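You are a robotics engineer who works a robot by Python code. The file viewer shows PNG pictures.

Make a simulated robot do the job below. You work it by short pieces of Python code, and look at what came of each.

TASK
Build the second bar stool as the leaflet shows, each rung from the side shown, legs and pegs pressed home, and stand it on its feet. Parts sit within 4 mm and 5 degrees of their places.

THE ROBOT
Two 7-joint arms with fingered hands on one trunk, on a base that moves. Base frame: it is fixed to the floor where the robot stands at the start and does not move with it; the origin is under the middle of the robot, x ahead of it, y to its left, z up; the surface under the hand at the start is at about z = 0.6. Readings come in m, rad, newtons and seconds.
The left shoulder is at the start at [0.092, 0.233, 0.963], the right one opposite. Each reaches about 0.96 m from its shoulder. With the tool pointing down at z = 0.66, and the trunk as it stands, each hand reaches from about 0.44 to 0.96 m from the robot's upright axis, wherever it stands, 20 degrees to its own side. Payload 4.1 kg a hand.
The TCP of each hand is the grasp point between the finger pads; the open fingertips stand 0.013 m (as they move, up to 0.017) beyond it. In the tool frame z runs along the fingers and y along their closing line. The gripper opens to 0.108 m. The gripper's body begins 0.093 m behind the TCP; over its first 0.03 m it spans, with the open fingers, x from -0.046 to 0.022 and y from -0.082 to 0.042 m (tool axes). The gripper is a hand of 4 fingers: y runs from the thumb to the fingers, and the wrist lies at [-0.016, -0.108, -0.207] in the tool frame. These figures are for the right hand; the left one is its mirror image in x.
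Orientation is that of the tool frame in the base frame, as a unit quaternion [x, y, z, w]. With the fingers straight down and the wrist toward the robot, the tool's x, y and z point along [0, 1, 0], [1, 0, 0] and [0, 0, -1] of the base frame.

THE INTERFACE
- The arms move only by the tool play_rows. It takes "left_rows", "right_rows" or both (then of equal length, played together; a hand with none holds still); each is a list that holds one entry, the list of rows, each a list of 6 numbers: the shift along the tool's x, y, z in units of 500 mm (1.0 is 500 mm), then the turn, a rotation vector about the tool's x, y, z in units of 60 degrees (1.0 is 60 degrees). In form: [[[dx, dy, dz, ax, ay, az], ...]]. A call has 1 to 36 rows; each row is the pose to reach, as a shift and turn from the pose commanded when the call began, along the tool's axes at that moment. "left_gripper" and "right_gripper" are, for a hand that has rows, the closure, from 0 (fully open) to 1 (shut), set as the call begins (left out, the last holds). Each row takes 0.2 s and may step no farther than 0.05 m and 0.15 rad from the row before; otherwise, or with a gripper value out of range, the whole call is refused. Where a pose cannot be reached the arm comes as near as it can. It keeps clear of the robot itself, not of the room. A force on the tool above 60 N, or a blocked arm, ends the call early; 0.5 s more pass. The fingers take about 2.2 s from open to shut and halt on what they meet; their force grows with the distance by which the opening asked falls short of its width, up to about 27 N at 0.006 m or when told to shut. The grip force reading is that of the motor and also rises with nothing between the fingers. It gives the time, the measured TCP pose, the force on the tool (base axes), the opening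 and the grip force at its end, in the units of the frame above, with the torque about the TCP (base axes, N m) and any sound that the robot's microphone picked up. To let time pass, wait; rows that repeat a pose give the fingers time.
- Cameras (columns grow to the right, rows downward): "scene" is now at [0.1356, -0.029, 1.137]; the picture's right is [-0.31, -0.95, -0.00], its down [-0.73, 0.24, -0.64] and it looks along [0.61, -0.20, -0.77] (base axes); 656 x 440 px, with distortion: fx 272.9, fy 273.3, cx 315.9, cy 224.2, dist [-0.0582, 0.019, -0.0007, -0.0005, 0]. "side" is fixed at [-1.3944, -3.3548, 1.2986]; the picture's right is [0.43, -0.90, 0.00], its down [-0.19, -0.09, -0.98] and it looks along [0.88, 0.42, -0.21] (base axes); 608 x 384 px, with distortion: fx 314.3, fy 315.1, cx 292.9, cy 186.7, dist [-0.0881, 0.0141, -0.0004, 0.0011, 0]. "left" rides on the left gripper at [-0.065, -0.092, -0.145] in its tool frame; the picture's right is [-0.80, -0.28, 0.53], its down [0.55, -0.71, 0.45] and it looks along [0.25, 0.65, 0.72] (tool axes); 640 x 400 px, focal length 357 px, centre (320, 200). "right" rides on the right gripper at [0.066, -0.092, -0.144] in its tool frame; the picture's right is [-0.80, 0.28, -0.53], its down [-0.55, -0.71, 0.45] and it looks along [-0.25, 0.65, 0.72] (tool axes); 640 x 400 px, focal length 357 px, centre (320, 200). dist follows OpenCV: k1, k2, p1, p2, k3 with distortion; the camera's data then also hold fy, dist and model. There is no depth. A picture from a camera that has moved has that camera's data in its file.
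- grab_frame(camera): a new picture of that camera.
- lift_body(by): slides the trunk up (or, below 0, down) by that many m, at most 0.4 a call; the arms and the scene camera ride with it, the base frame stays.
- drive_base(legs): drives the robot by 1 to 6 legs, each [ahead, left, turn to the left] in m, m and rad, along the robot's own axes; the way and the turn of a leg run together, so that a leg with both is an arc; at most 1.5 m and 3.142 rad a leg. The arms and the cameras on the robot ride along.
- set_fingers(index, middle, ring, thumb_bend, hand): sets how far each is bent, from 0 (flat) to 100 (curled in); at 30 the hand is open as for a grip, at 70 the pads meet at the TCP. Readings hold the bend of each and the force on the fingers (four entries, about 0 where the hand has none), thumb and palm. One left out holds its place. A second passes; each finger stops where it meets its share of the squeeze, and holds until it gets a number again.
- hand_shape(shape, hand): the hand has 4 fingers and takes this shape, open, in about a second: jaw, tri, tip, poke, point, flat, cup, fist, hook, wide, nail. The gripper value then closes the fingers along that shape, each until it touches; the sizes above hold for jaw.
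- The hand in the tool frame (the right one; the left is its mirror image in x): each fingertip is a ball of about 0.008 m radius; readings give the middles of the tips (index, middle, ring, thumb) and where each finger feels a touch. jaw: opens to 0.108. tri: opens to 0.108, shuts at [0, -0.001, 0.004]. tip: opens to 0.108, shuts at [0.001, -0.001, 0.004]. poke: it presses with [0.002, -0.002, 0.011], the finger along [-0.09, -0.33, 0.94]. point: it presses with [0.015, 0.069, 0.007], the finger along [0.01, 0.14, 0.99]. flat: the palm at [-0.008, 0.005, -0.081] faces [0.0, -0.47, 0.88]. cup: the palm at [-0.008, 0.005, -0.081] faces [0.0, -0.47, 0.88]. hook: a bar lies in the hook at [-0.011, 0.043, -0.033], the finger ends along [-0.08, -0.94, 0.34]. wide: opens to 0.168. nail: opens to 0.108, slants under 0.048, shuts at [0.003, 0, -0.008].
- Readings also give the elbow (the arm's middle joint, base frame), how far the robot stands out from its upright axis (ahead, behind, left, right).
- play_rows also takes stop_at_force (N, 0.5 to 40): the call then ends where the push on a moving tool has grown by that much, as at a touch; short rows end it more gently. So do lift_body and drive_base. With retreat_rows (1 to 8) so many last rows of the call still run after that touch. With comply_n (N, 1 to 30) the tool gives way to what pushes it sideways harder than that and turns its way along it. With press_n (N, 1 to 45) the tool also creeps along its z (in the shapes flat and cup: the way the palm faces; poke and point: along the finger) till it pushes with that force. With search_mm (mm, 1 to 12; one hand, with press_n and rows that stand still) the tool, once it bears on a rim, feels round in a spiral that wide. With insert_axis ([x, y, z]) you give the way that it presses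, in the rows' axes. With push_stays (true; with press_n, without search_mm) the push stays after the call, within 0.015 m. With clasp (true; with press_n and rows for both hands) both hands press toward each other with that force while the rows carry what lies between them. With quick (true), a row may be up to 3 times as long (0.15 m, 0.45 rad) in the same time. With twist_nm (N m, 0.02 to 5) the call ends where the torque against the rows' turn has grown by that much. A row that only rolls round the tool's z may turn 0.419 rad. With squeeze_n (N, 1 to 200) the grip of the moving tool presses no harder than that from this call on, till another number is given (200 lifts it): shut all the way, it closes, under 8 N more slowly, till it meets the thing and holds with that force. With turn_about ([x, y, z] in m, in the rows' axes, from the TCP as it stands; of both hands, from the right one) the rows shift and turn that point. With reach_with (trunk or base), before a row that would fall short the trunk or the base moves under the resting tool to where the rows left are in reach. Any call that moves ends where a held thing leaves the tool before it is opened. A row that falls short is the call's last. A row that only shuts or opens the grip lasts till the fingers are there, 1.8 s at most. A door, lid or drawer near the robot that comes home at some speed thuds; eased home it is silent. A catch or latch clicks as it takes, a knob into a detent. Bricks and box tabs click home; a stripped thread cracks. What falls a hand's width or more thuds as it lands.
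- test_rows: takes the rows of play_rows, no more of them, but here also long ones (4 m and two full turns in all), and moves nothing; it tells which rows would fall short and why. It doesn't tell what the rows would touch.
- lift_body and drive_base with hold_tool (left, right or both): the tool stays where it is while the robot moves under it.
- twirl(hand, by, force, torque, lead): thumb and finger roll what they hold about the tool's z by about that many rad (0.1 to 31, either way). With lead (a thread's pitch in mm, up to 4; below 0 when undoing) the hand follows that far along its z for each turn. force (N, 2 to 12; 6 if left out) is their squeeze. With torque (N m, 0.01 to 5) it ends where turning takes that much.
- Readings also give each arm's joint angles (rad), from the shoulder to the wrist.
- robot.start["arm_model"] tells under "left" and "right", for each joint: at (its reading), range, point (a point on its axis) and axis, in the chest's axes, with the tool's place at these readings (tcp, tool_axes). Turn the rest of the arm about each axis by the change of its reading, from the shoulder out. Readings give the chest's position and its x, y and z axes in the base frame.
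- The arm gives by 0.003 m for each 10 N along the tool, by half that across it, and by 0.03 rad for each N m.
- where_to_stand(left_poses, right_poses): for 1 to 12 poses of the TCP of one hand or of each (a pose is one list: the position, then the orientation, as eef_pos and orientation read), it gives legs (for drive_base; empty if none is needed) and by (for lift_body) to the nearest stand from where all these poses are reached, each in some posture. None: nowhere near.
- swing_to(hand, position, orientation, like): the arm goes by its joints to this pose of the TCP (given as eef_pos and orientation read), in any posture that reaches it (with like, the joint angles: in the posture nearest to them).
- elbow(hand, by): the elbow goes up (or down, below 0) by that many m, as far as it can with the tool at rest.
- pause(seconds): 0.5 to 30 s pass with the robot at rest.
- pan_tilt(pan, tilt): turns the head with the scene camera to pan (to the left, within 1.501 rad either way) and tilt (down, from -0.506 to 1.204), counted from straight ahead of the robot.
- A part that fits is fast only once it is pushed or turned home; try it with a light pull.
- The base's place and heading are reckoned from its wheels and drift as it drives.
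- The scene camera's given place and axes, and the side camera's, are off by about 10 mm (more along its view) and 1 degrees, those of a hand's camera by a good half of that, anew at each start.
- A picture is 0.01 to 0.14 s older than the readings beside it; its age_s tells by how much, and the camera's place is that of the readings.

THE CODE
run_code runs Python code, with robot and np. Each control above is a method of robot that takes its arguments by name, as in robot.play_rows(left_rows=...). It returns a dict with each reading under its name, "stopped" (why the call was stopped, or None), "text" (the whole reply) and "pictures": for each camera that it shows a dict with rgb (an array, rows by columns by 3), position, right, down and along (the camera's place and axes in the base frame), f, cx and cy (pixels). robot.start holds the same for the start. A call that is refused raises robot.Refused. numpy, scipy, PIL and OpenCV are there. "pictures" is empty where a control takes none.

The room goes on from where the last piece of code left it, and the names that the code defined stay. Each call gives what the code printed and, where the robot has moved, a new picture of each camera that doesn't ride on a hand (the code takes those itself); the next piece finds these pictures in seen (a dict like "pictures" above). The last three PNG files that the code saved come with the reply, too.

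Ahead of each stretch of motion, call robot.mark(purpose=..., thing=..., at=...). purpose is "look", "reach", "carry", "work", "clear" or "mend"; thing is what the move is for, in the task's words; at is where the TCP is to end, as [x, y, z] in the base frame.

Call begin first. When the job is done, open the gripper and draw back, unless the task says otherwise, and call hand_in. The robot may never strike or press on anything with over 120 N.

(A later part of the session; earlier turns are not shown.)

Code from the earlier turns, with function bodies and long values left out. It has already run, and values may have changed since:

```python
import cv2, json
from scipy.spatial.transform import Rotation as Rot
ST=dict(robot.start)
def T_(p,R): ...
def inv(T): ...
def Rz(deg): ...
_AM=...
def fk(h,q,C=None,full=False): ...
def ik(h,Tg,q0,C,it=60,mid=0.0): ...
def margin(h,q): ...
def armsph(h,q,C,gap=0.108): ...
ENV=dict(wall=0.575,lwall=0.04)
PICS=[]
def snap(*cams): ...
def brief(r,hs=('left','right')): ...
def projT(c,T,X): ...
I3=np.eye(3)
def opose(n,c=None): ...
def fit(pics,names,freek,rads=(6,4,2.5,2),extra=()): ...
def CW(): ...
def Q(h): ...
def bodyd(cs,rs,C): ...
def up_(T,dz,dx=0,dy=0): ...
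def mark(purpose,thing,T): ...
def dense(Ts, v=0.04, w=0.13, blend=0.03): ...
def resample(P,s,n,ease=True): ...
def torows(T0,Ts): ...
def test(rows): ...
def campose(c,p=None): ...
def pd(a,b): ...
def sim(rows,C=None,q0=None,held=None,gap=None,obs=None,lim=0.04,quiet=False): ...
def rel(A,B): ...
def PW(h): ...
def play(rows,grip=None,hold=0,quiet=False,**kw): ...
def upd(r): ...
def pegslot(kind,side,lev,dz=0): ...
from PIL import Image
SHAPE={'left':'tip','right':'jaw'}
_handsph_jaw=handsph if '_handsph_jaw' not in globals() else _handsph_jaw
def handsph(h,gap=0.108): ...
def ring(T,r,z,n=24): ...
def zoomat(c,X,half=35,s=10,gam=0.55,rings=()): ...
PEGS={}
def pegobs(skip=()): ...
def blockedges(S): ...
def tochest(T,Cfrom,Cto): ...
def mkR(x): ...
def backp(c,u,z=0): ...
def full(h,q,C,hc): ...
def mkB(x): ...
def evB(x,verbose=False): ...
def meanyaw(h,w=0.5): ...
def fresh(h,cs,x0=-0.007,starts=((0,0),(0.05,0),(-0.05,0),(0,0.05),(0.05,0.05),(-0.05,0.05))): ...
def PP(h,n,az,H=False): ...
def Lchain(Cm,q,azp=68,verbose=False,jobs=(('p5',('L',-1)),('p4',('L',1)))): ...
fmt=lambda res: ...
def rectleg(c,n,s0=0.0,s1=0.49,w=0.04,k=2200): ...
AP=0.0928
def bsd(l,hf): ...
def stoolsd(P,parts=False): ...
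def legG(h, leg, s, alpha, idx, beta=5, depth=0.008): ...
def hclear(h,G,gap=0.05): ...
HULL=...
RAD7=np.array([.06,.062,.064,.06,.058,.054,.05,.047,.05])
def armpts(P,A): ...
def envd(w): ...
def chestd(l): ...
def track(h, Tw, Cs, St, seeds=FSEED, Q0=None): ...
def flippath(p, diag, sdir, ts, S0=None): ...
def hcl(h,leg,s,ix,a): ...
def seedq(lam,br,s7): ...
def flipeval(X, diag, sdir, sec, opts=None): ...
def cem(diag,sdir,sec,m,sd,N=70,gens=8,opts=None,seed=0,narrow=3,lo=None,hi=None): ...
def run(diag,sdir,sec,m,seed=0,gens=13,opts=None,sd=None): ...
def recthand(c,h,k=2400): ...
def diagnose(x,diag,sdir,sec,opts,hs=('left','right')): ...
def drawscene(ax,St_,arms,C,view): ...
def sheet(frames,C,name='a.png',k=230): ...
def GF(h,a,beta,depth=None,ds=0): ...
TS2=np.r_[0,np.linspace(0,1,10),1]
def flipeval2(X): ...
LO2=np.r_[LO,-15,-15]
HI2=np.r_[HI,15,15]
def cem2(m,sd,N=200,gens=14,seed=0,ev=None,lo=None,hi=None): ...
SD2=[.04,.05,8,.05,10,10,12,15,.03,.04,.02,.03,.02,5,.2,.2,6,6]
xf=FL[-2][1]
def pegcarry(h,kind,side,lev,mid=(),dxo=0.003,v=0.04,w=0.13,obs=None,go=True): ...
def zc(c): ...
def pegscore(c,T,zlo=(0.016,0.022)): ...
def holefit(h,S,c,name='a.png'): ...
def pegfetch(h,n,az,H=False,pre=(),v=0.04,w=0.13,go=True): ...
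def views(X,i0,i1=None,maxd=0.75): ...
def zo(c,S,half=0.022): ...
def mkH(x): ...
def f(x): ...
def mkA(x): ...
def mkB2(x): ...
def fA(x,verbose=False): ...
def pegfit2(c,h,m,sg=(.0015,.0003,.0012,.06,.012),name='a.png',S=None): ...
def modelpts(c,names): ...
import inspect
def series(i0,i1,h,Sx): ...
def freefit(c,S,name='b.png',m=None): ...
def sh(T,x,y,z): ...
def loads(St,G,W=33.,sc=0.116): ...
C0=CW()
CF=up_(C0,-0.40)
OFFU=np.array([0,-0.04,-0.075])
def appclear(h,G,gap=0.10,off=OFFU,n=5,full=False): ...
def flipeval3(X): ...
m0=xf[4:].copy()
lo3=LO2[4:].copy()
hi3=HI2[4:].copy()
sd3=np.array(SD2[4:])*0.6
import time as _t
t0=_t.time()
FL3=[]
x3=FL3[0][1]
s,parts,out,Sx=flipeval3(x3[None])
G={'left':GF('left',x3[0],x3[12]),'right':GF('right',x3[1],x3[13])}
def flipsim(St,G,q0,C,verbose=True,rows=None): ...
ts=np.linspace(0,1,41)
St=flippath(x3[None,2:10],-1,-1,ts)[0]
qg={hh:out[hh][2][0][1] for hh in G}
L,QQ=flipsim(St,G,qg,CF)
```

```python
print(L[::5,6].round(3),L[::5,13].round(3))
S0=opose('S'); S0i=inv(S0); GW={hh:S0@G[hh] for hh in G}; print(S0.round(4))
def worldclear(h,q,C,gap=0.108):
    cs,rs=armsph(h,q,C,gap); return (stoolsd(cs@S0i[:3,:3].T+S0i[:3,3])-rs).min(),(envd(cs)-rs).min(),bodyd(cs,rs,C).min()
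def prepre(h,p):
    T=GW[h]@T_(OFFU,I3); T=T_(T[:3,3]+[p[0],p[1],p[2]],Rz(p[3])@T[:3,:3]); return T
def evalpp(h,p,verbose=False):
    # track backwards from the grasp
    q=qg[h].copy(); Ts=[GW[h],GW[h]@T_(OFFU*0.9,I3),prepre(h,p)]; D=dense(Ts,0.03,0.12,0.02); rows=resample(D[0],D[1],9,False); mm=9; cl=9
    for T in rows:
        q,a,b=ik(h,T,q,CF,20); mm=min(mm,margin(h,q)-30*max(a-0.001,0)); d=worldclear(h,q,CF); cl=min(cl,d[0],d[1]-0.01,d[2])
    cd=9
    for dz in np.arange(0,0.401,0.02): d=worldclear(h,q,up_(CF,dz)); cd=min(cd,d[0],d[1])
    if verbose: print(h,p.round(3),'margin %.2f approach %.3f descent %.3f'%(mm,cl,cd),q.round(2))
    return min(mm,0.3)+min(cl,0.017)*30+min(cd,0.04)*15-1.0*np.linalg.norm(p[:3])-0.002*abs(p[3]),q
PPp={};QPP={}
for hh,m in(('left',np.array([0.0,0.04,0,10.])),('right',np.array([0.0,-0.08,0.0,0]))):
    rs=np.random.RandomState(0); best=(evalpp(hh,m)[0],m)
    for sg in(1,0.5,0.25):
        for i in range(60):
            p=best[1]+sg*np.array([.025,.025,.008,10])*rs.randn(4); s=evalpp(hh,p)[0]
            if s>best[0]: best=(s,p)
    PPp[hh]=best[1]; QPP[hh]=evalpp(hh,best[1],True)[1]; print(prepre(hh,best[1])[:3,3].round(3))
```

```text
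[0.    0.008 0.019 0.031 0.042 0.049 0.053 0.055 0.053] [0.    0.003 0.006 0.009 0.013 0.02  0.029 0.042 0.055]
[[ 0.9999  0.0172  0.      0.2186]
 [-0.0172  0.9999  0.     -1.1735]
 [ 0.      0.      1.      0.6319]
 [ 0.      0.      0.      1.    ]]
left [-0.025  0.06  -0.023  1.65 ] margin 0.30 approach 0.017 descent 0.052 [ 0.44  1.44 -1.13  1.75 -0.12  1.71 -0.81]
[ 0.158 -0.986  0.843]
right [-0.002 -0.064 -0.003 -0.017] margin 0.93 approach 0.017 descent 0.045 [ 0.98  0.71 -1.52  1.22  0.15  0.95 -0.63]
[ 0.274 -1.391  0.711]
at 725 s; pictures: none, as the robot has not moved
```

```python
def camfa(h,q):
    cs,rs=armsph(h,q,np.eye(4),0.036); D=pd((cs[14:16],rs[14:16]),(cs[23:32],rs[23:32])); return D.min(),np.unravel_index(D.argmin(),D.shape)
for hh in('left','right'):
    Lh=[]
    for c in PICS:
        st=c.get('st')
        if st and hh+'_joint angles' in st: q=np.array(st[hh+'_joint angles']); Lh.append((round(camfa(hh,q)[0],4),c['id'],q[4:].round(2).tolist()))
    Lh.sort(); print(hh,Lh[:30:5]); print(camfa(hh,qg[hh]),camfa(hh,QPP[hh]))
    for q6 in(-1.5,-0.7,0,0.7,1.4,1.7):
        print(q6,[round(camfa(hh,np.r_[qg[hh][:5],q6,q7])[0],3) for q7 in(-2.5,-1.5,-1.0,-0.6,-0.2,0.3,1.0)])
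T,p,a=fk('left',qg['left'],np.eye(4),True); print((inv(T)@np.c_[p,np.ones(7)].T).T[3:,:3].round(3))
```

```text
left [(np.float64(-0.0269), 43, [0.73, -2.0, 0.18]), (np.float64(-0.0269), 49, [0.73, -2.0, 0.18]), (np.float64(-0.0192), 34, [-0.12, -0.31, 0.1]), (np.float64(-0.0192), 39, [-0.12, -0.31, 0.1]), (np.float64(-0.0191), 25, [-0.09, -0.37, 0.09]), (np.float64(-0.0186), 120, [0.75, -0.84, 0.05])]
(np.float64(0.0013904033617082243), (np.int64(1), np.int64(8))) (np.float64(0.008063428025488033), (np.int64(1), np.int64(8)))
-1.5 [np.float64(0.056), np.float64(0.019), np.float64(-0.007), np.float64(-0.017), np.float64(-0.021), np.float64(-0.02), np.float64(-0.005)]
-0.7 [np.float64(0.056), np.float64(0.033), np.float64(0.015), np.float64(0.0), np.float64(-0.013), np.float64(-0.02), np.float64(-0.005)]
0 [np.float64(0.056), np.float64(0.033), np.float64(0.015), np.float64(0.0), np.float64(-0.013), np.float64(-0.02), np.float64(-0.005)]
0.7 [np.float64(0.056), np.float64(0.033), np.float64(0.015), np.float64(0.0), np.float64(-0.013), np.float64(-0.02), np.float64(-0.005)]
1.4 [np.float64(0.056), np.float64(0.033), np.float64(0.015), np.float64(0.0), np.float64(-0.013), np.float64(-0.02), np.float64(-0.016)]
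1.7 [np.float64(0.056), np.float64(0.033), np.float64(0.015), np.float64(0.0), np.float64(-0.013), np.float64(-0.02), np.float64(-0.03)]
right [(np.float64(-0.02), 33, [-0.28, -0.32, 0.27]), (np.float64(-0.02), 38, [-0.28, -0.31, 0.26]), (np.float64(-0.02), 172, [0.55, -0.58, 0.23]), (np.float64(-0.0198), 25, [-0.26, -0.26, 0.33]), (np.float64(-0.0198), 30, [-0.26, -0.26, 0.33]), (np.float64(-0.0193), 2, [1.58, -1.47, 0.41])]
(np.float64(0.0016319610816927302), (np.int64(1), np.int64(8))) (np.float64(0.0011964801529647587), (np.int64(1), np.int64(8)))
-1.5 [np.float64(0.056), np.float64(0.019), np.float64(-0.007), np.float64(-0.016), np.float64(-0.021), np.float64(-0.02), np.float64(-0.004)]
-0.7 [np.float64(0.056), np.float64(0.033), np.float64(0.015), np.float64(0.0), np.float64(-0.013), np.float64(-0.02), np.float64(-0.004)]
0 [np.float64(0.056), np.float64(0.033), np.float64(0.015), np.float64(0.0), np.float64(-0.013), np.float64(-0.02), np.float64(-0.004)]
0.7 [np.float64(0.056), np.float64(0.034), np.float64(0.015), np.float64(0.0), np.float64(-0.013), np.float64(-0.02), np.float64(-0.004)]
1.4 [np.float64(0.056), np.float64(0.034), np.float64(0.015), np.float64(0.0), np.float64(-0.013), np.float64(-0.02), np.float64(-0.016)]
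1.7 [np.float64(0.056), np.float64(0.034), np.float64(0.016), np.float64(0.0), np.float64(-0.013), np.float64(-0.02), np.float64(-0.029)]
[[ 0.163  0.12  -0.408]
 [ 0.095  0.043 -0.367]
 [ 0.016 -0.108 -0.207]
 [ 0.016 -0.075 -0.163]]
at 725 s; pictures: none, as the robot has not moved
```

```python
def enh(I,g=0.7,k=1.2): return (np.clip((I/255.)**g*k,0,1)*255).astype(np.uint8)
def pegsil(c,T):
    Tc=campose(c); cl=(Tc[:3,3]-T[:3,3])@T[:3,:3]; a=np.arctan2(cl[1],cl[0]); d=np.hypot(*cl[:2]); X=[]
    for sg in(1,-1):
        b=a+sg*np.arccos(0.0068/d)
        for z in np.arange(0.0,0.0271,0.002): X.append([.0068*np.cos(b),.0068*np.sin(b),z])
    return [(np.array(X)@T[:3,:3].T+T[:3,3],(0,255,255)),(ring(T,.005,0.0304),(255,0,0))]
ims=[]
for i,(k_,s_) in((571,('H',-1)),(544,('H',1))):
    c=PICS[i]; Sx=pegslot(k_,s_,1); X=Sx[:3,3]+[0,0,0.016]
    ims.append(np.hstack([enh(zoomat(c,X,40,8,0.5)),enh(zoomat(c,X,40,8,0.5,pegsil(c,Sx@T_([0.001,0.0005*(i==571),0],I3))+[(blockedges(Sx),(0,255,0))]))]))
Image.fromarray(np.vstack(ims)).save('a.png')
```

```text
at 725 s; pictures: a.png
```

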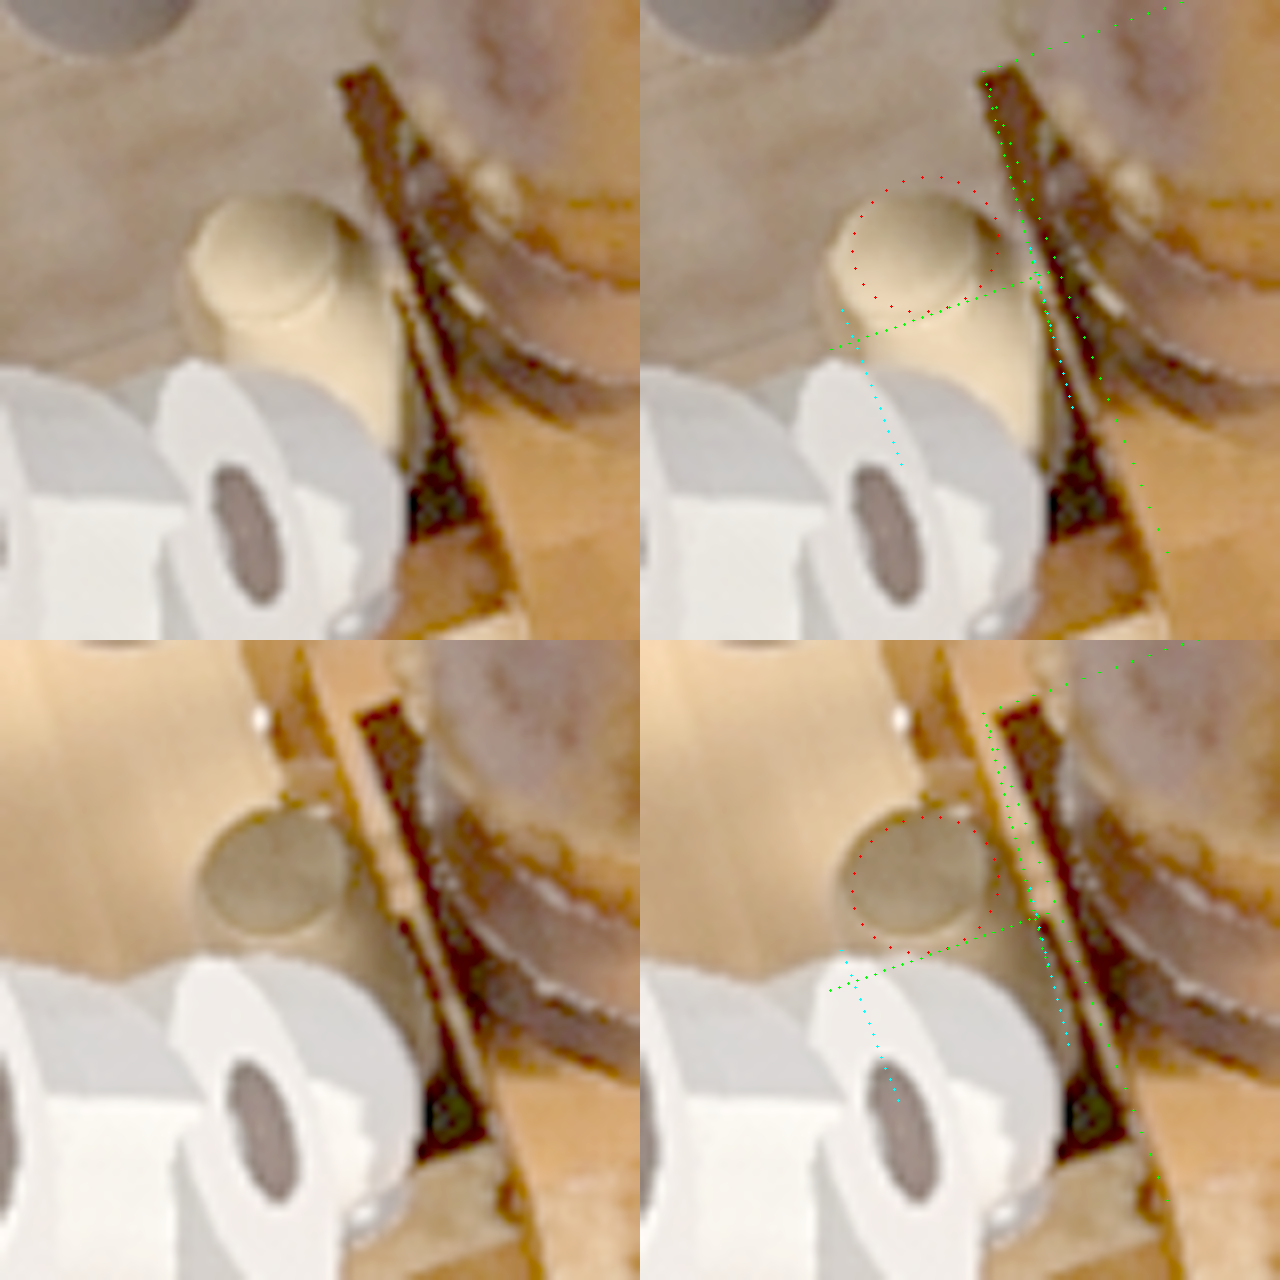

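```python
from scipy.interpolate import CubicSpline
C0=CW(); TPP={hh:up_(prepre(hh,PPp[hh]),0.40) for hh in G}
def jpath(h,qs,C,n=60):
    qs=np.array(qs); t=np.r_[0,np.cumsum(np.linalg.norm(np.diff(qs,axis=0),axis=1)**0.5)]; cs=CubicSpline(t,qs,bc_type='natural'); return [fk(h,q,C) for q in cs(np.linspace(0,t[-1],n))]
def costrows(P,v=0.045,w=0.135):
    return np.r_[0,np.cumsum([max(np.linalg.norm(a[:3,3]-b[:3,3])/v,Rot.from_matrix(a[:3,:3].T@b[:3,:3]).magnitude()/w,1e-6) for a,b in zip(P[:-1],P[1:])])]
def trackrows(h,rows,q,C,gap):
    Qs=[];D=[];ee=0
    for T in rows:
        q,a,b=ik(h,T,q,C,15); ee=max(ee,a,b*.3); Qs.append(q); D.append(worldclear(h,q,C,gap))
    return np.array(Qs),np.array(D),ee
SHAPE['left']='tip'
qL=Q('left'); qR=Q('right'); TL=PW('left')
q1,_,_=ik('left',up_(TL,0.075,0.02,0.012),qL,C0); print(q1.round(2))
def evalL(p,verbose=False,n=None):
    qm=(q1+QPP['left'])/2+p[:7]; P=[TL]+jpath('left',[qL,q1,qm,QPP['left']+0*qm],C0,36)[1:-1]+[TPP['left']]; s=costrows(P); n=n or int(np.ceil(s[-1]+1.5)); rows=resample(P,s,n,True)
    Qs,D,ee=trackrows('left',rows,qL,C0,0.03); dq=np.abs(np.diff(np.vstack([qL,Qs]),axis=0)).max(); mg=min(margin('left',q) for q in Qs); eq=np.abs(Qs[-1]-QPP['left']).max()
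    d0=np.array([np.linalg.norm(T[:3,3]-TL[:3,3]) for T in rows]); sl=(D[:,0]-np.minimum(0.002+d0*0.2,0.05)).min(); de=D[:,1].min(); db=D[:,2].min()
    if verbose: print('n',n,'ee %.4f dq %.2f margin %.2f eq %.2f slack %.3f env %.3f body %.3f'%(ee,dq,mg,eq,sl,de,db),Qs[-1].round(2))
    return -eq*3-0.03*s[-1]+40*min(sl,0)+20*min(de-0.05,0)+10*min(db-0.05,0)+2*min(mg-0.25,0)-3*max(dq-0.25,0)-100*max(ee-0.001,0),rows,Qs
_=evalL(np.zeros(7),True)
def evalR(p,verbose=False,n=None):
    TR=PW('right'); qm=(qR+QPP['right'])/2+p[:7]; P=[TR]+jpath('right',[qR,qm,QPP['right']],C0,36)[1:-1]+[TPP['right']]; s=costrows(P); n=n or int(np.ceil(s[-1]+1.5)); rows=resample(P,s,n,True)
    Qs,D,ee=trackrows('right',rows,qR,C0,0.108); dq=np.abs(np.diff(np.vstack([qR,Qs]),axis=0)).max(); mg=min(margin('right',q) for q in Qs); eq=np.abs(Qs[-1]-QPP['right']).max()
    sl=D[:,0].min()-0.045; de=D[:,1].min(); db=D[:,2].min()
    if verbose: print('n',n,'ee %.4f dq %.2f margin %.2f eq %.2f slack %.3f env %.3f body %.3f'%(ee,dq,mg,eq,sl,de,db),Qs[-1].round(2))
    return -eq*3-0.03*s[-1]+40*min(sl,0)+20*min(de-0.05,0)+10*min(db-0.05,0)+2*min(mg-0.25,0)-3*max(dq-0.25,0)-100*max(ee-0.001,0),rows,Qs
t0=_t.time(); _=evalR(np.zeros(7),True); print(_t.time()-t0)
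```

```text
[ 1.21  0.84 -1.18  1.27  2.12 -1.07 -0.48]
n 28 ee 0.0001 dq 0.14 margin 0.30 eq 0.35 slack 0.006 env -0.003 body 0.200 [ 0.7   1.49 -1.48  1.77 -0.05  1.7  -0.95]
n 23 ee 0.0001 dq 0.10 margin 0.43 eq 0.96 slack 0.021 env 0.280 body 0.132 [ 0.66  0.44 -0.66  1.01 -0.8   1.2  -0.14]
0.11538171768188477
at 725 s; pictures: none, as the robot has not moved
```

```python
SHAPE['left']='jaw'
def nullstep(h,q,T,C,d):
    Tq,p,a=fk(h,q,C,True); J=np.vstack([np.cross(a,Tq[:3,3]-p).T,a.T]); n=np.linalg.svd(J)[2][-1]; n*=np.sign(n[2]) if abs(n[2])>1e-3 else 1
    return ik(h,T,q+n*d,C,20)[0]
def fromPP(h,q,verbose=True):
    Ts=[prepre(h,PPp[h]),GW[h]@T_(OFFU*0.9,I3),GW[h]]; D=dense(Ts,0.03,0.12,0.02); rows=resample(D[0],D[1],9,False); cl=9;ce=9;mm=9
    for dz in np.arange(0,0.401,0.04): d=worldclear(h,q,up_(CF,dz)); cl=min(cl,d[0]); ce=min(ce,d[1])
    for T in rows: q=ik(h,T,q,CF,20)[0]; ce=min(ce,worldclear(h,q,CF)[1]); mm=min(mm,margin(h,q))
    q0=q.copy(); ee=0;dq=0;ds=9;db=9;q6=9
    for T in list(St)+[up_(St[-1],-0.036)]:
        qn,a,b=ik(h,T@G[h],q,CF,25); dq=max(dq,np.abs(qn-q).max()); q=qn; ee=max(ee,a); mm=min(mm,margin(h,q)); cs,rs=armsph(h,q,CF,0.036); Ti=inv(T); q6=min(q6,q[5])
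        ds=min(ds,(stoolsd(cs[16:]@Ti[:3,:3].T+Ti[:3,3])-rs[16:]).min()); ce=min(ce,(envd(cs)-rs).min()); db=min(db,bodyd(cs,rs,CF).min())
    Te=up_(St[-1],-0.036)@G[h]; m2=9
    for t in(0.3,0.6,0.9,1.2): q,a,b=ik(h,Te@T_(OFFU*t,I3),q,CF,25); m2=min(m2,margin(h,q)-30*a)
    if verbose: print('  descent %.3f env %.3f margin %.2f out %.2f q6min %.2f err %.4f dq %.2f arm-stool %.3f body %.3f'%(cl,ce,mm,m2,q6,ee,dq,ds,db),q0.round(2),q.round(2))
    return min(cl*8,ce*10,mm,m2+0.05,ds*10,q6+0.15,0.6-dq)
for hh in('right','left'):
    T=prepre(hh,PPp[hh]); q=QPP[hh].copy()
    for k in range(3): q=nullstep(hh,q,T,CF,-0.15)
    for k in range(13):
        print(hh,q.round(2),'elbow z %.2f'%fk(hh,q,CF,True)[1][3][2]); fromPP(hh,q); q=nullstep(hh,q,T,CF,0.15)
```

```text
right [ 1.12  0.73 -1.77  1.28  0.44  0.96 -0.81] elbow z 0.92
  descent 0.045 env 0.026 margin 0.33 out 0.20 q6min 0.11 err 0.0002 dq 0.13 arm-stool 0.074 body 0.167 [ 1.13  0.52 -1.7   1.31  0.49  0.71 -0.86] [ 0.55  0.91 -0.6   2.08 -0.63  0.79 -2.8 ]
right [ 1.07  0.73 -1.68  1.26  0.35  0.95 -0.75] elbow z 0.90
  descent 0.045 env 0.026 margin 0.34 out 0.24 q6min 0.14 err 0.0000 dq 0.14 arm-stool 0.073 body 0.165 [ 1.09  0.51 -1.63  1.28  0.38  0.71 -0.79] [ 0.54  0.88 -0.57  2.07 -0.67  0.81 -2.76]
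right [ 1.03  0.72 -1.6   1.24  0.25  0.95 -0.69] elbow z 0.89
  descent 0.045 env 0.026 margin 0.35 out 0.27 q6min 0.17 err 0.0000 dq 0.14 arm-stool 0.072 body 0.162 [ 1.05  0.5  -1.56  1.26  0.27  0.7  -0.71] [ 0.53  0.86 -0.54  2.06 -0.71  0.83 -2.73]
right [ 0.98  0.71 -1.52  1.22  0.15  0.95 -0.63] elbow z 0.88
  descent 0.045 env 0.026 margin 0.36 out 0.30 q6min 0.20 err 0.0000 dq 0.15 arm-stool 0.071 body 0.159 [ 1.01  0.49 -1.5   1.23  0.16  0.71 -0.64] [ 0.52  0.84 -0.51  2.06 -0.74  0.86 -2.7 ]
right [ 0.94  0.7  -1.43  1.19  0.06  0.96 -0.57] elbow z 0.86
  descent 0.045 env 0.026 margin 0.36 out 0.33 q6min 0.24 err 0.0000 dq 0.15 arm-stool 0.071 body 0.155 [ 0.97  0.48 -1.43  1.21  0.05  0.72 -0.57] [ 0.51  0.81 -0.49  2.05 -0.76  0.87 -2.67]
right [ 0.9   0.68 -1.35  1.17 -0.04  0.97 -0.51] elbow z 0.85
  descent 0.045 env 0.026 margin 0.37 out 0.35 q6min 0.28 err 0.0000 dq 0.16 arm-stool 0.071 body 0.151 [ 0.94  0.46 -1.36  1.18 -0.05  0.74 -0.51] [ 0.5   0.79 -0.47  2.05 -0.79  0.89 -2.65]
right [ 0.86  0.66 -1.26  1.15 -0.14  0.99 -0.45] elbow z 0.84
  descent 0.045 env 0.026 margin 0.37 out 0.37 q6min 0.32 err 0.0002 dq 0.16 arm-stool 0.071 body 0.147 [ 0.9   0.44 -1.29  1.16 -0.16  0.75 -0.44] [ 0.5   0.78 -0.45  2.04 -0.81  0.91 -2.63]
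right [ 0.83  0.63 -1.18  1.13 -0.23  1.01 -0.4 ] elbow z 0.82
  descent 0.045 env 0.026 margin 0.38 out 0.39 q6min 0.36 err 0.0002 dq 0.17 arm-stool 0.071 body 0.142 [ 0.87  0.42 -1.22  1.13 -0.27  0.78 -0.38] [ 0.49  0.76 -0.43  2.04 -0.83  0.93 -2.61]
right [ 0.79  0.61 -1.09  1.1  -0.33  1.03 -0.35] elbow z 0.81
  descent 0.045 env 0.026 margin 0.38 out 0.41 q6min 0.42 err 0.0002 dq 0.17 arm-stool 0.071 body 0.136 [ 0.84  0.4  -1.14  1.11 -0.38  0.81 -0.32] [ 0.48  0.74 -0.41  2.04 -0.86  0.95 -2.59]
right [ 0.76  0.58 -1.01  1.08 -0.43  1.06 -0.3 ] elbow z 0.80
  descent 0.045 env 0.026 margin 0.39 out 0.42 q6min 0.47 err 0.0000 dq 0.17 arm-stool 0.071 body 0.130 [ 0.81  0.37 -1.06  1.09 -0.48  0.84 -0.27] [ 0.48  0.72 -0.39  2.03 -0.88  0.97 -2.57]
right [ 0.73  0.55 -0.92  1.06 -0.52  1.09 -0.25] elbow z 0.79
  descent 0.045 env 0.026 margin 0.39 out 0.42 q6min 0.53 err 0.0000 dq 0.17 arm-stool 0.071 body 0.123 [ 0.78  0.34 -0.98  1.07 -0.59  0.87 -0.22] [ 0.47  0.69 -0.37  2.03 -0.9   0.99 -2.55]
right [ 0.7   0.51 -0.83  1.04 -0.62  1.13 -0.21] elbow z 0.78
  descent 0.045 env 0.026 margin 0.39 out 0.42 q6min 0.59 err 0.0000 dq 0.17 arm-stool 0.071 body 0.116 [ 0.75  0.31 -0.9   1.05 -0.69  0.91 -0.17] [ 0.47  0.67 -0.34  2.03 -0.93  1.01 -2.53]
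right [ 0.68  0.48 -0.74  1.03 -0.72  1.16 -0.17] elbow z 0.77
  descent 0.045 env 0.026 margin 0.40 out 0.43 q6min 0.65 err 0.0000 dq 0.18 arm-stool 0.071 body 0.108 [ 0.72  0.28 -0.81  1.03 -0.8   0.95 -0.13] [ 0.46  0.64 -0.32  2.02 -0.95  1.04 -2.5 ]
left [ 0.69  1.49 -1.47  1.77 -0.06  1.7  -0.95] elbow z 1.00
  descent 0.052 env 0.085 margin 0.32 out 0.20 q6min 0.12 err 0.0001 dq 0.12 arm-stool 0.052 body 0.190 [ 0.81  1.37 -1.43  1.97  0.01  1.4  -0.8 ] [ 0.11  1.14 -0.34  1.95 -1.    0.34 -2.8 ]
left [ 0.6   1.48 -1.36  1.77 -0.08  1.7  -0.9 ] elbow z 0.99
  descent 0.052 env 0.083 margin 0.32 out 0.24 q6min 0.17 err 0.0001 dq 0.14 arm-stool 0.052 body 0.186 [ 0.73  1.35 -1.33  1.96 -0.03  1.4  -0.75] [ 0.11  1.12 -0.31  1.94 -1.06  0.37 -2.76]
left [ 0.52  1.46 -1.25  1.76 -0.1   1.7  -0.86] elbow z 0.98
  descent 0.052 env 0.081 margin 0.32 out 0.28 q6min 0.24 err 0.0001 dq 0.16 arm-stool 0.052 body 0.181 [ 0.66  1.33 -1.22  1.95 -0.06  1.4  -0.69] [ 0.1   1.09 -0.28  1.93 -1.11  0.4  -2.72]
left [ 0.44  1.44 -1.13  1.75 -0.12  1.71 -0.81] elbow z 0.97
  descent 0.052 env 0.079 margin 0.32 out 0.32 q6min 0.32 err 0.0001 dq 0.16 arm-stool 0.052 body 0.176 [ 0.59  1.3  -1.12  1.94 -0.09  1.41 -0.64] [ 0.09  1.06 -0.24  1.93 -1.16  0.44 -2.68]
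left [ 0.37  1.41 -1.02  1.75 -0.15  1.71 -0.76] elbow z 0.95
  descent 0.052 env 0.077 margin 0.31 out 0.36 q6min 0.38 err 0.0001 dq 0.15 arm-stool 0.052 body 0.171 [ 0.52  1.27 -1.02  1.93 -0.13  1.41 -0.58] [ 0.09  1.02 -0.2   1.92 -1.22  0.49 -2.65]
left [ 0.3   1.37 -0.91  1.74 -0.18  1.72 -0.7 ] elbow z 0.94
  descent 0.052 env 0.075 margin 0.31 out 0.39 q6min 0.45 err 0.0000 dq 0.14 arm-stool 0.052 body 0.166 [ 0.46  1.23 -0.93  1.92 -0.17  1.42 -0.52] [ 0.08  0.98 -0.15  1.92 -1.27  0.54 -2.61]
left [ 0.24  1.33 -0.8   1.73 -0.21  1.73 -0.64] elbow z 0.92
  descent 0.052 env 0.073 margin 0.30 out 0.42 q6min 0.52 err 0.0000 dq 0.14 arm-stool 0.052 body 0.161 [ 0.41  1.19 -0.84  1.91 -0.22  1.43 -0.46] [ 0.08  0.93 -0.1   1.92 -1.32  0.59 -2.58]
left [ 0.18  1.28 -0.7   1.72 -0.24  1.74 -0.57] elbow z 0.90
  descent 0.052 env 0.073 margin 0.28 out 0.44 q6min 0.58 err 0.0000 dq 0.13 arm-stool 0.052 body 0.156 [ 0.36  1.14 -0.75  1.9  -0.26  1.44 -0.39] [ 0.08  0.88 -0.06  1.91 -1.37  0.65 -2.56]
left [ 0.14  1.22 -0.6   1.71 -0.28  1.76 -0.5 ] elbow z 0.88
  descent 0.052 env 0.073 margin 0.27 out 0.46 q6min 0.64 err 0.0000 dq 0.13 arm-stool 0.052 body 0.150 [ 0.32  1.09 -0.67  1.89 -0.31  1.46 -0.32] [ 0.08  0.83 -0.01  1.91 -1.42  0.71 -2.54]
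left [ 0.1   1.16 -0.5   1.7  -0.33  1.78 -0.43] elbow z 0.86
  descent 0.052 env 0.073 margin 0.23 out 0.47 q6min 0.71 err 0.0000 dq 0.12 arm-stool 0.048 body 0.145 [ 0.29  1.03 -0.59  1.88 -0.36  1.48 -0.25] [ 0.08  0.78  0.04  1.91 -1.46  0.77 -2.53]
left [ 0.08  1.09 -0.41  1.68 -0.37  1.8  -0.35] elbow z 0.84
  descent 0.052 env 0.061 margin 0.19 out 0.48 q6min 0.77 err 0.0000 dq 0.12 arm-stool 0.043 body 0.139 [ 0.26  0.97 -0.51  1.86 -0.41  1.51 -0.18] [ 0.08  0.72  0.08  1.91 -1.5   0.84 -2.52]
left [ 0.06  1.02 -0.32  1.67 -0.42  1.83 -0.27] elbow z 0.81
  descent 0.052 env 0.050 margin 0.15 out 0.48 q6min 0.83 err 0.0000 dq 0.12 arm-stool 0.039 body 0.133 [ 0.23  0.9  -0.43  1.85 -0.46  1.54 -0.11] [ 0.09  0.67  0.13  1.91 -1.54  0.9  -2.52]
left [ 0.05  0.94 -0.24  1.67 -0.46  1.86 -0.19] elbow z 0.79
  descent 0.052 env 0.040 margin 0.10 out 0.48 q6min 0.88 err 0.0000 dq 0.11 arm-stool 0.034 body 0.126 [ 0.22  0.83 -0.36  1.84 -0.51  1.58 -0.04] [ 0.1   0.62  0.17  1.91 -1.58  0.96 -2.52]
at 725 s; pictures: none, as the robot has not moved
```

```python
SHAPE['left']='tip'
def mkrows(h,p,n=None):
    if h=='left': qm=(q1+QPP['left'])/2+p[:7]; P=[TL]+jpath('left',[qL,q1,qm,QE['left']],C0,30)[1:-1]+[TPP['left']]
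    else: qm=(qR+QE['right'])/2+p[:7]; P=[PW('right')]+jpath('right',[qR,qm,QE['right']],C0,30)[1:-1]+[TPP['right']]
    s=costrows(P); n=n or int(np.ceil(s[-1]+1.5)); return resample(P,s,n,True),s[-1]
QE={'left':np.array([0.37,1.41,-1.02,1.75,-0.15,1.71,-0.76]),'right':np.array([0.73,0.55,-0.92,1.06,-0.52,1.09,-0.25])}
def evalT(h,p,verbose=False,n=None):
    rows,cost=mkrows(h,p,n); q0=Q(h); T0=PW(h); Qs,D,ee=trackrows(h,rows,q0,C0,0.03 if h=='left' else 0.108)
    dq=np.abs(np.diff(np.vstack([q0,Qs]),axis=0)).max(); mg=min(margin(h,q) for q in Qs); eq=max(abs(Qs[-1][2]-QE[h][2])-0.15,0)
    d0=np.array([np.linalg.norm(T[:3,3]-T0[:3,3]) for T in rows]); sl=(D[:,0]-(np.minimum(0.002+d0*0.25,0.06) if h=='left' else 0.06)).min(); de=D[:,1].min(); db=D[:,2].min()
    ln=sum(np.linalg.norm(a[:3,3]-b[:3,3]) for a,b in zip([T0]+rows,rows))
    if verbose: print(h,'n',len(rows),'len %.2f ee %.4f dq %.2f margin %.2f eq %.2f slack %.3f env %.3f body %.3f'%(ln,ee,dq,mg,eq,sl,de,db),Qs[-1].round(2))
    return -eq*2-0.03*cost-0.5*ln+40*min(sl,0)+20*min(de-0.06,0)+10*min(db-0.06,0)+2*min(mg-0.25,0)-3*max(dq-0.25,0)-100*max(ee-0.001,0),rows,Qs
PT={}
for hh in('left','right'):
    rs=np.random.RandomState(1); best=(evalT(hh,np.zeros(7))[0],np.zeros(7)); t0=_t.time()
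    for sg in(0.25,0.15,0.08):
        for i in range(70):
            p=best[1]+sg*rs.randn(7)*(rs.rand(7)<0.6); s=evalT(hh,p)[0]
            if s>best[0]: best=(s,p)
    PT[hh]=best[1]; s,rows,Qs=evalT(hh,best[1],True); print(best[1].round(2),_t.time()-t0); print(np.array([T[:3,3] for T in rows[::3]]).round(3))
    SHAPE['left']='jaw'; fromPP(hh,Qs[-1]); SHAPE['left']='tip'
```

```text
left n 26 len 0.60 ee 0.0001 dq 0.22 margin 0.29 eq 0.00 slack 0.009 env 0.079 body 0.200 [ 0.42  1.43 -1.1   1.75 -0.13  1.71 -0.8 ]
[-0.09  0.21  0.12  0.62  0.76 -0.38 -0.04] 28.895647287368774
[[ 0.353 -1.264  1.071]
 [ 0.358 -1.223  1.138]
 [ 0.331 -1.186  1.141]
 [ 0.323 -1.165  1.183]
 [ 0.329 -1.146  1.247]
 [ 0.32  -1.122  1.307]
 [ 0.279 -1.092  1.335]
 [ 0.217 -1.05   1.312]
 [ 0.163 -0.994  1.251]]
  descent 0.052 env 0.078 margin 0.32 out 0.33 q6min 0.33 err 0.0001 dq 0.16 arm-stool 0.052 body 0.175 [ 0.57  1.29 -1.09  1.94 -0.1   1.41 -0.62] [ 0.09  1.05 -0.23  1.93 -1.18  0.45 -2.67]
right n 24 len 0.67 ee 0.0000 dq 0.14 margin 0.42 eq 0.00 slack 0.006 env 0.282 body 0.141 [ 0.69  0.49 -0.78  1.03 -0.68  1.15 -0.18]
[ 0.21  0.35 -0.31  0.62 -0.22 -0.71  0.5 ] 30.343666553497314
[[-0.298 -1.572  0.905]
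 [-0.177 -1.54   0.941]
 [-0.073 -1.508  0.997]
 [ 0.006 -1.483  1.045]
 [ 0.076 -1.467  1.068]
 [ 0.148 -1.454  1.075]
 [ 0.215 -1.435  1.083]
 [ 0.264 -1.405  1.101]]
  descent 0.045 env 0.026 margin 0.39 out 0.43 q6min 0.62 err 0.0000 dq 0.18 arm-stool 0.071 body 0.112 [ 0.73  0.29 -0.85  1.04 -0.75  0.94 -0.14] [ 0.46  0.65 -0.33  2.02 -0.94  1.03 -2.51]
at 725 s; pictures: none, as the robot has not moved
```

```python
RT={hh:evalT(hh,PT[hh],True,n=26)[1] for hh in('left','right')}
q_,worst,err,mm=sim(RT,obs=pegobs(),gap={'left':0.03,'right':0.108},held={})
r=test(RT)
# whole sequence at the present trunk height (everything 0.40 higher)
seq={hh:RT[hh][1::2]+[up_(GW[hh]@T_(OFFU*0.9,I3),0.4),up_(GW[hh],0.4)]+[up_(T@G[hh],0.4) for T in St[2::2]]+[up_(St[-1]@G[hh],0.364)] for hh in G}
print(len(seq['left']))
r=robot.test_rows(**{hh+'_rows':[torows(PW(hh),seq[hh])] for hh in G}); print(r['text'][:900])
```

```text
left n 26 len 0.60 ee 0.0001 dq 0.22 margin 0.29 eq 0.00 slack 0.009 env 0.079 body 0.200 [ 0.42  1.43 -1.1   1.75 -0.13  1.71 -0.8 ]
right n 26 len 0.67 ee 0.0000 dq 0.13 margin 0.42 eq 0.00 slack 0.006 env 0.282 body 0.141 [ 0.69  0.49 -0.78  1.03 -0.68  1.15 -0.18]
  sim left 26 rows err 0.0001 margin 0.29 [ 0.42  1.43 -1.1   1.75 -0.13  1.71 -0.8 ] elb [ 0.14 -0.61  1.36]
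  sim right 26 rows err 0.0000 margin 0.42 [ 0.69  0.49 -0.78  1.03 -0.68  1.15 -0.18] elb [-0.19 -1.54  1.17]
    {'l:L+1-1': (0.011, 0, 0), 'l:PH-1': (0.027, 0, 0)}
  test: every row is in reach
left fingertips at the last pose, as now bent (base frame): [[0.4, -0.659, 1.244], [0.451, -0.626, 1.239], [0.461, -0.617, 1.254], [0.435, -0.68, 1.244]]
right fingertips at the last pose, as now bent (base frame): [[0.444, -1.058, 1.103], [0.446, -1.057, 1.122], [0.443, -1.057, 1.14], [0.459, -1.117, 1.115]]
36
every row is in reach
left fingertips at the last pose, as now bent (base frame): [[0.508, -0.942, 1.227], [0.521, -0.883, 1.232], [0.525, -0.87, 1.217], [0.475, -0.917, 1.226]]
right fingertips at the last pose, as now bent (base frame): [[0.279, -0.827, 1.413], [0.279, -0.826, 1.394], [0.28, -0.828, 1.376], [0.218, -0.832, 1.401]]
at 725 s; pictures: scene, side
```

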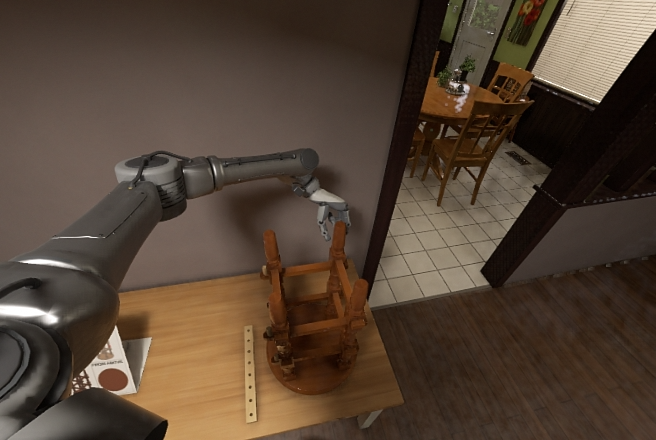

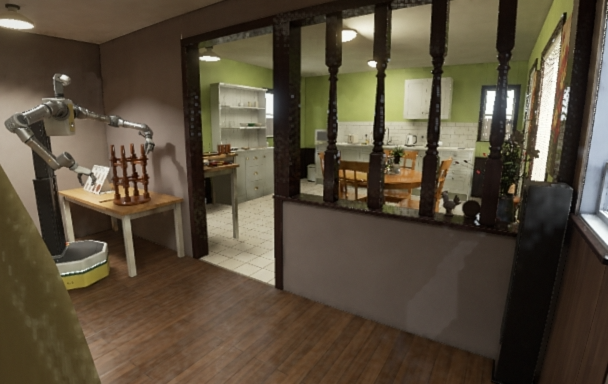

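```python
Lc=np.array([0.255,-0.36,0.73]); cand=[]
for c in PICS:
    if c['cam'] in('scene','left','right') and 'rgb' in c:
        try: Tc=campose(c)
        except Exception: continue
        X=np.array([[0.19,-0.147,0.6],[0.168,-0.566,0.6],[0.32,-0.574,0.86],[0.34,-0.155,0.86]]); l=(X-Tc[:3,3])@Tc[:3,:3]
        if (l[:,2]<0.05).any(): continue
        u=projT(c,Tc,X); H,W=c['rgb'].shape[:2]
        if (u[:,0]>0).all() and (u[:,0]<W).all() and (u[:,1]>0).all() and (u[:,1]<H).all(): cand.append((abs(cv2.contourArea(u.astype(np.float32))),c['id'],c['cam']))
cand.sort(reverse=True); print(cand[:12]); import os; print([f for f in os.listdir('.') if f.endswith('png')])
ims=[]
for a,i,cam in cand[:1]+cand[4:5]:
    c=PICS[i]; Tc=campose(c); X=np.array([[0.34,-0.135,0.875],[0.32,-0.594,0.875],[0.16,-0.586,0.59],[0.18,-0.127,0.59]]); u=projT(c,Tc,X).astype(np.float32)
    M=cv2.getPerspectiveTransform(u,np.float32([[0,0],[1100,0],[1100,760],[0,760]])); ims.append(cv2.warpPerspective(c['rgb'],M,(1100,760),flags=cv2.INTER_CUBIC))
Image.fromarray(np.vstack(ims)).save('a.png')
```

```text
[(25476.60859893699, 0, 'scene'), (18397.868383945606, 43, 'scene'), (18320.150889646262, 48, 'scene'), (18312.873005150817, 3, 'scene'), (17721.291203135333, 6, 'scene'), (17646.189111130778, 13, 'scene'), (17643.248943894112, 9, 'scene'), (17629.15928906866, 11, 'scene'), (17626.053093781753, 15, 'scene'), (16108.417263719748, 375, 'left'), (15597.056519493228, 411, 'scene'), (15591.529730617069, 414, 'scene')]
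['a.png', 'c.png', 'z.png', 'b.png']
at 725 s; pictures: a.png
```

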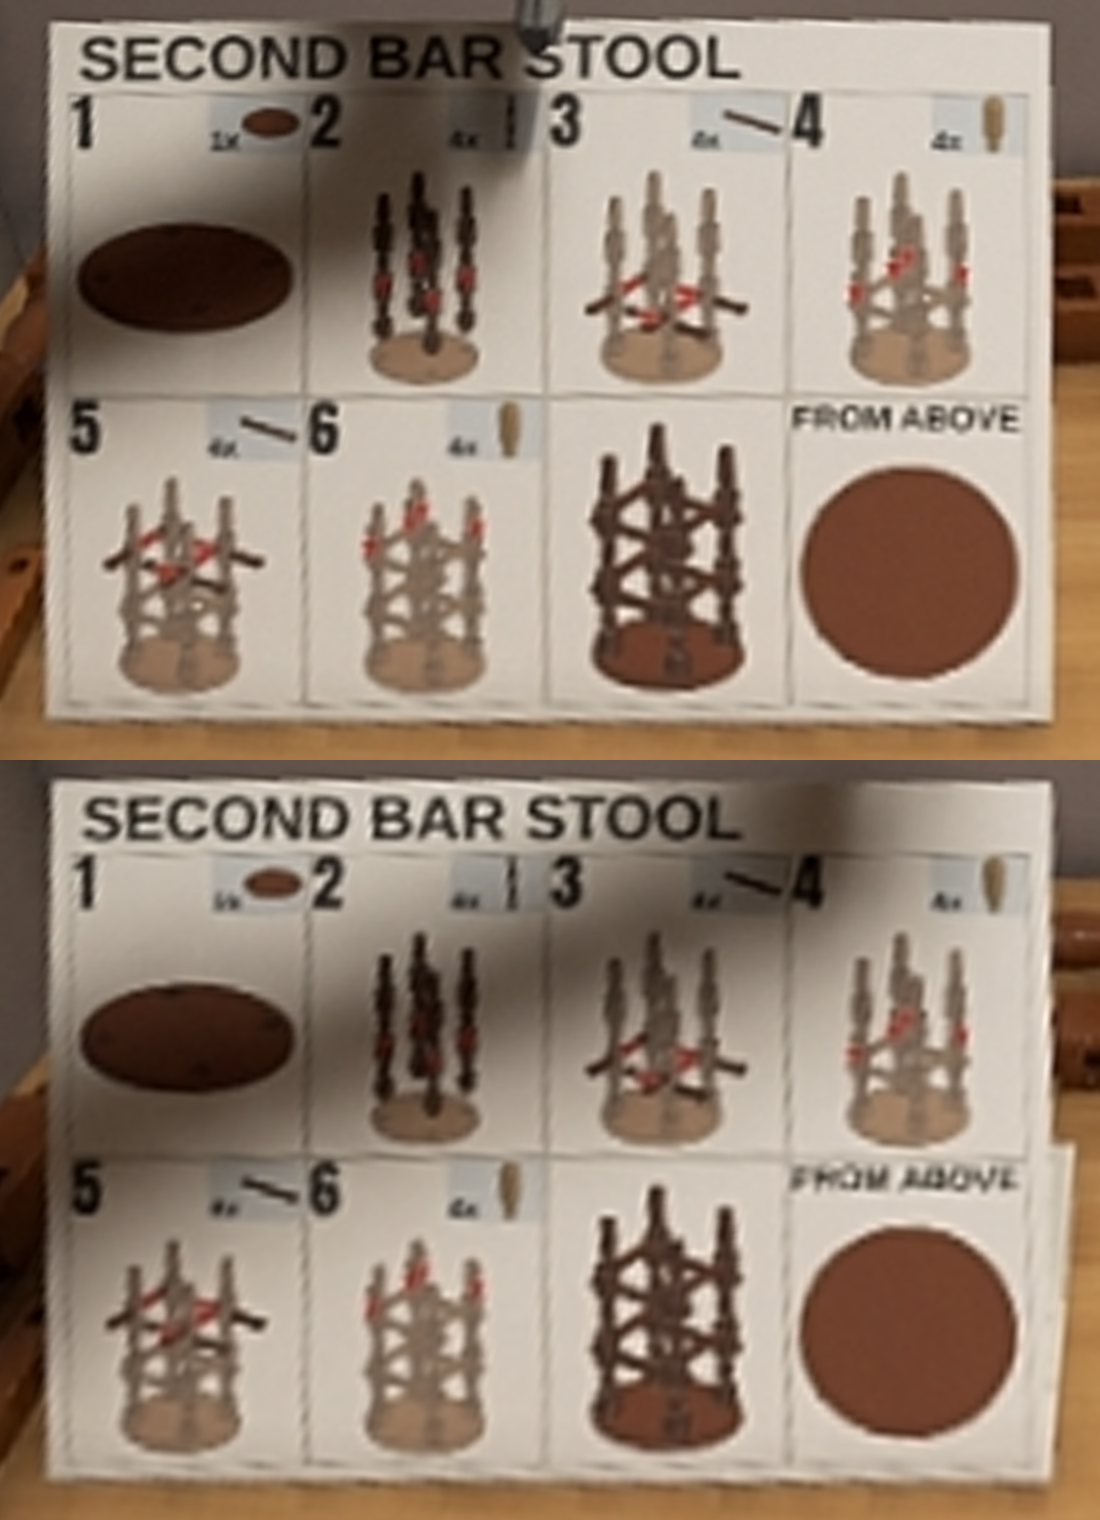

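```python
mark('reach','stool: two opposite legs',TPP['left'])
r=play(RT,{'right':0.0},squeeze_n=200)
assert not r['stopped']
cs=snap('scene','left','right'); fit(cs,None,[],(3,2,2))
for hh in G: print(hh,rel(TPP[hh],PW(hh)))
Image.fromarray(np.vstack([cs[1]['rgb'],cs[2]['rgb']])).save('a.png')
```

```text
t 731.0 stopped: None base [-0.0479, -0.6304, -0.729] chest z 1.4154
  left [0.417, -0.6671, 1.2429] F [0.8, -0.3, 1.3] M [0.03, 0.0, -0.03] gap 0.0263 grip 0.0 ff [0.0, 0.0, 0.0, 0.0, 0.0, 0.1] q [0.482, 1.47, -1.189, 1.792, -0.101, 1.686, -0.836]
  right [0.4509, -1.0881, 1.1114] F [-0.5, 0.4, 0.2] M [0.0, 0.01, 0.01] gap 0.1057 grip 0.0 ff [0.0, 0.0, 0.0, 0.0, 0.1, 0.0] q [0.696, 0.506, -0.792, 1.056, -0.66, 1.131, -0.178]
  err left [ 2.8  1.5 -0.3 -2.9  0.  -3.9]
  err right [-3.6  0.7 -0.4 -1.1 -2.5  0.4]
[]
pics [(573, 'scene'), (574, 'left'), (575, 'right')]
median resid 0.39 px 1215
left [ 0.01  2.49  1.74  0.19 -0.08 -0.02]
right [ 0.88 -1.6   1.19  0.16  0.05  0.05]
at 731 s; pictures: scene, side, a.png
```

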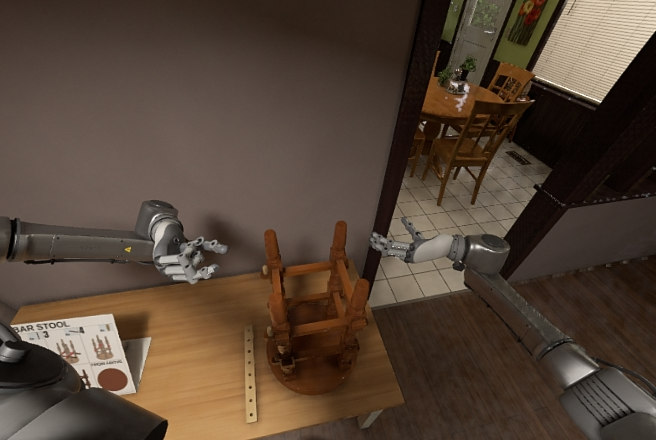

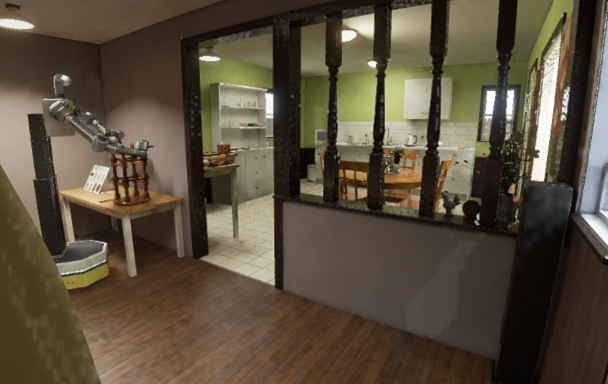

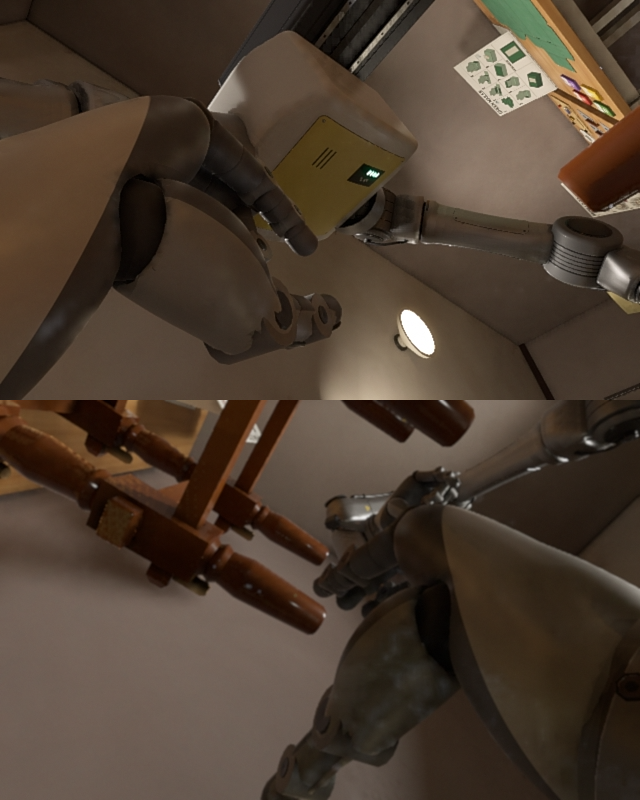

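```python
mark('reach','stool: two opposite legs',PW('left'))
r=upd(robot.hand_shape(shape='jaw',hand='left')); SHAPE['left']='jaw'; brief(r,('left',)); print(ST['left_fingertips'])
C1=CW()
for hh in G: print(hh,np.array([worldclear(hh,Q(hh),up_(C1,-dz)) for dz in np.arange(0,0.401,0.01)]).min(0).round(3))
for c in cs[1:]:
    Tc=campose(c)
    for dz in(0.1,0.15,0.2,0.25,0.3,0.4):
        T=up_(Tc,-dz); L_=[]
        for n in PEGS:
            X=opose(n)[:3,3]+[0,0,0.01]; l=(X-T[:3,3])@T[:3,:3]
            if l[2]>0.03:
                u=projT(c,T,X[None])[0]
                if 0<u[0]<640 and 0<u[1]<400: L_.append((n,u.astype(int).tolist(),round(np.linalg.norm(l),2),int(np.degrees(np.arcsin((T[2,3]-X[2])/np.linalg.norm(l))))))
        print(c['cam'],dz,L_)
c=cs[2]; Sx=pegslot('H',-1,1); X=Sx[:3,3]+[0,0,0.012]
Image.fromarray(np.hstack([enh(zoomat(c,X,36,8,0.5),0.6),enh(zoomat(c,X,36,8,0.5,pegsil(c,Sx)+[(blockedges(Sx),(0,255,0))]),0.6)])).save('a.png')
```

```text
t 731.9 stopped: None base [-0.0479, -0.6305, -0.729] chest z 1.4154
  left [0.417, -0.6669, 1.2428] F [-1.2, -0.2, 0.8] M [-0.01, -0.03, 0.0] gap 0.1054 grip 0.2 ff [0.0, 0.1, 0.1, 0.0, 0.0, 0.1] q [0.482, 1.47, -1.189, 1.792, -0.101, 1.684, -0.836]
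[[-0.0078, 0.0606, 0.0033], [0.0099, 0.0594, 0.0034], [0.0275, 0.052, 0.0018], [0.0066, -0.0603, 0.0016]]
left [0.053 0.077 0.187]
right [0.041 0.092 0.144]
left 0.1 []
left 0.15 [('PL-1', [557, 160], np.float64(0.21), 3)]
left 0.2 [('PL-1', [474, 222], np.float64(0.22), -10)]
left 0.25 [('PL-1', [407, 272], np.float64(0.23), -22)]
left 0.3 [('PL-0', [602, 125], np.float64(0.22), 9), ('PL-1', [352, 313], np.float64(0.25), -32)]
left 0.4 [('PL-0', [436, 250], np.float64(0.22), -16), ('PL-1', [267, 377], np.float64(0.32), -48)]
right 0.1 [('PH-0', [104, 130], np.float64(0.34), 19), ('PL+0', [179, 59], np.float64(0.54), 16), ('PH+0', [188, 96], np.float64(0.51), 13), ('PL-1', [371, 6], np.float64(0.5), -2), ('PL+1', [294, 133], np.float64(0.51), -2), ('PH+1', [302, 167], np.float64(0.5), -6), ('PH-1', [286, 235], np.float64(0.33), -9)]
right 0.15 [('PH-0', [161, 163], np.float64(0.33), 11), ('PL+0', [213, 81], np.float64(0.52), 11), ('PH+0', [223, 118], np.float64(0.5), 7), ('PL-1', [403, 31], np.float64(0.5), -8), ('PL+1', [323, 152], np.float64(0.52), -8), ('PH+1', [332, 186], np.float64(0.51), -12), ('PH-1', [332, 261], np.float64(0.34), -18)]
right 0.2 [('PH-0', [214, 193], np.float64(0.32), 2), ('PL+0', [246, 102], np.float64(0.52), 5), ('PH+0', [256, 138], np.float64(0.49), 1), ('PL-1', [434, 55], np.float64(0.51), -13), ('PL+1', [352, 170], np.float64(0.53), -13), ('PH+1', [360, 204], np.float64(0.52), -17), ('PH-1', [374, 285], np.float64(0.36), -25)]
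right 0.25 [('PH-0', [264, 221], np.float64(0.33), -5), ('PL+0', [277, 122], np.float64(0.51), 0), ('PH+0', [288, 158], np.float64(0.5), -3), ('PL-1', [464, 78], np.float64(0.53), -18), ('PL+1', [379, 187], np.float64(0.54), -18), ('PH+1', [388, 221], np.float64(0.54), -22), ('PH-1', [415, 308], np.float64(0.38), -32)]
right 0.3 [('PL-0', [388, 20], np.float64(0.5), -5), ('PH-0', [311, 248], np.float64(0.33), -14), ('PL+0', [307, 142], np.float64(0.52), -5), ('PH+0', [318, 177], np.float64(0.5), -9), ('PL-1', [492, 99], np.float64(0.55), -23), ('PL+1', [405, 204], np.float64(0.56), -23), ('PH+1', [415, 238], np.float64(0.56), -27), ('PH-1', [453, 330], np.float64(0.41), -38)]
right 0.4 [('PL-0', [450, 67], np.float64(0.52), -16), ('PH-0', [396, 297], np.float64(0.37), -29), ('PL+0', [364, 178], np.float64(0.53), -15), ('PH+0', [376, 213], np.float64(0.53), -20), ('PL-1', [545, 140], np.float64(0.59), -32), ('PL+1', [455, 236], np.float64(0.61), -32), ('PH+1', [465, 269], np.float64(0.61), -35), ('PH-1', [523, 370], np.float64(0.48), -47)]
at 732 s; pictures: scene, side, a.png
```

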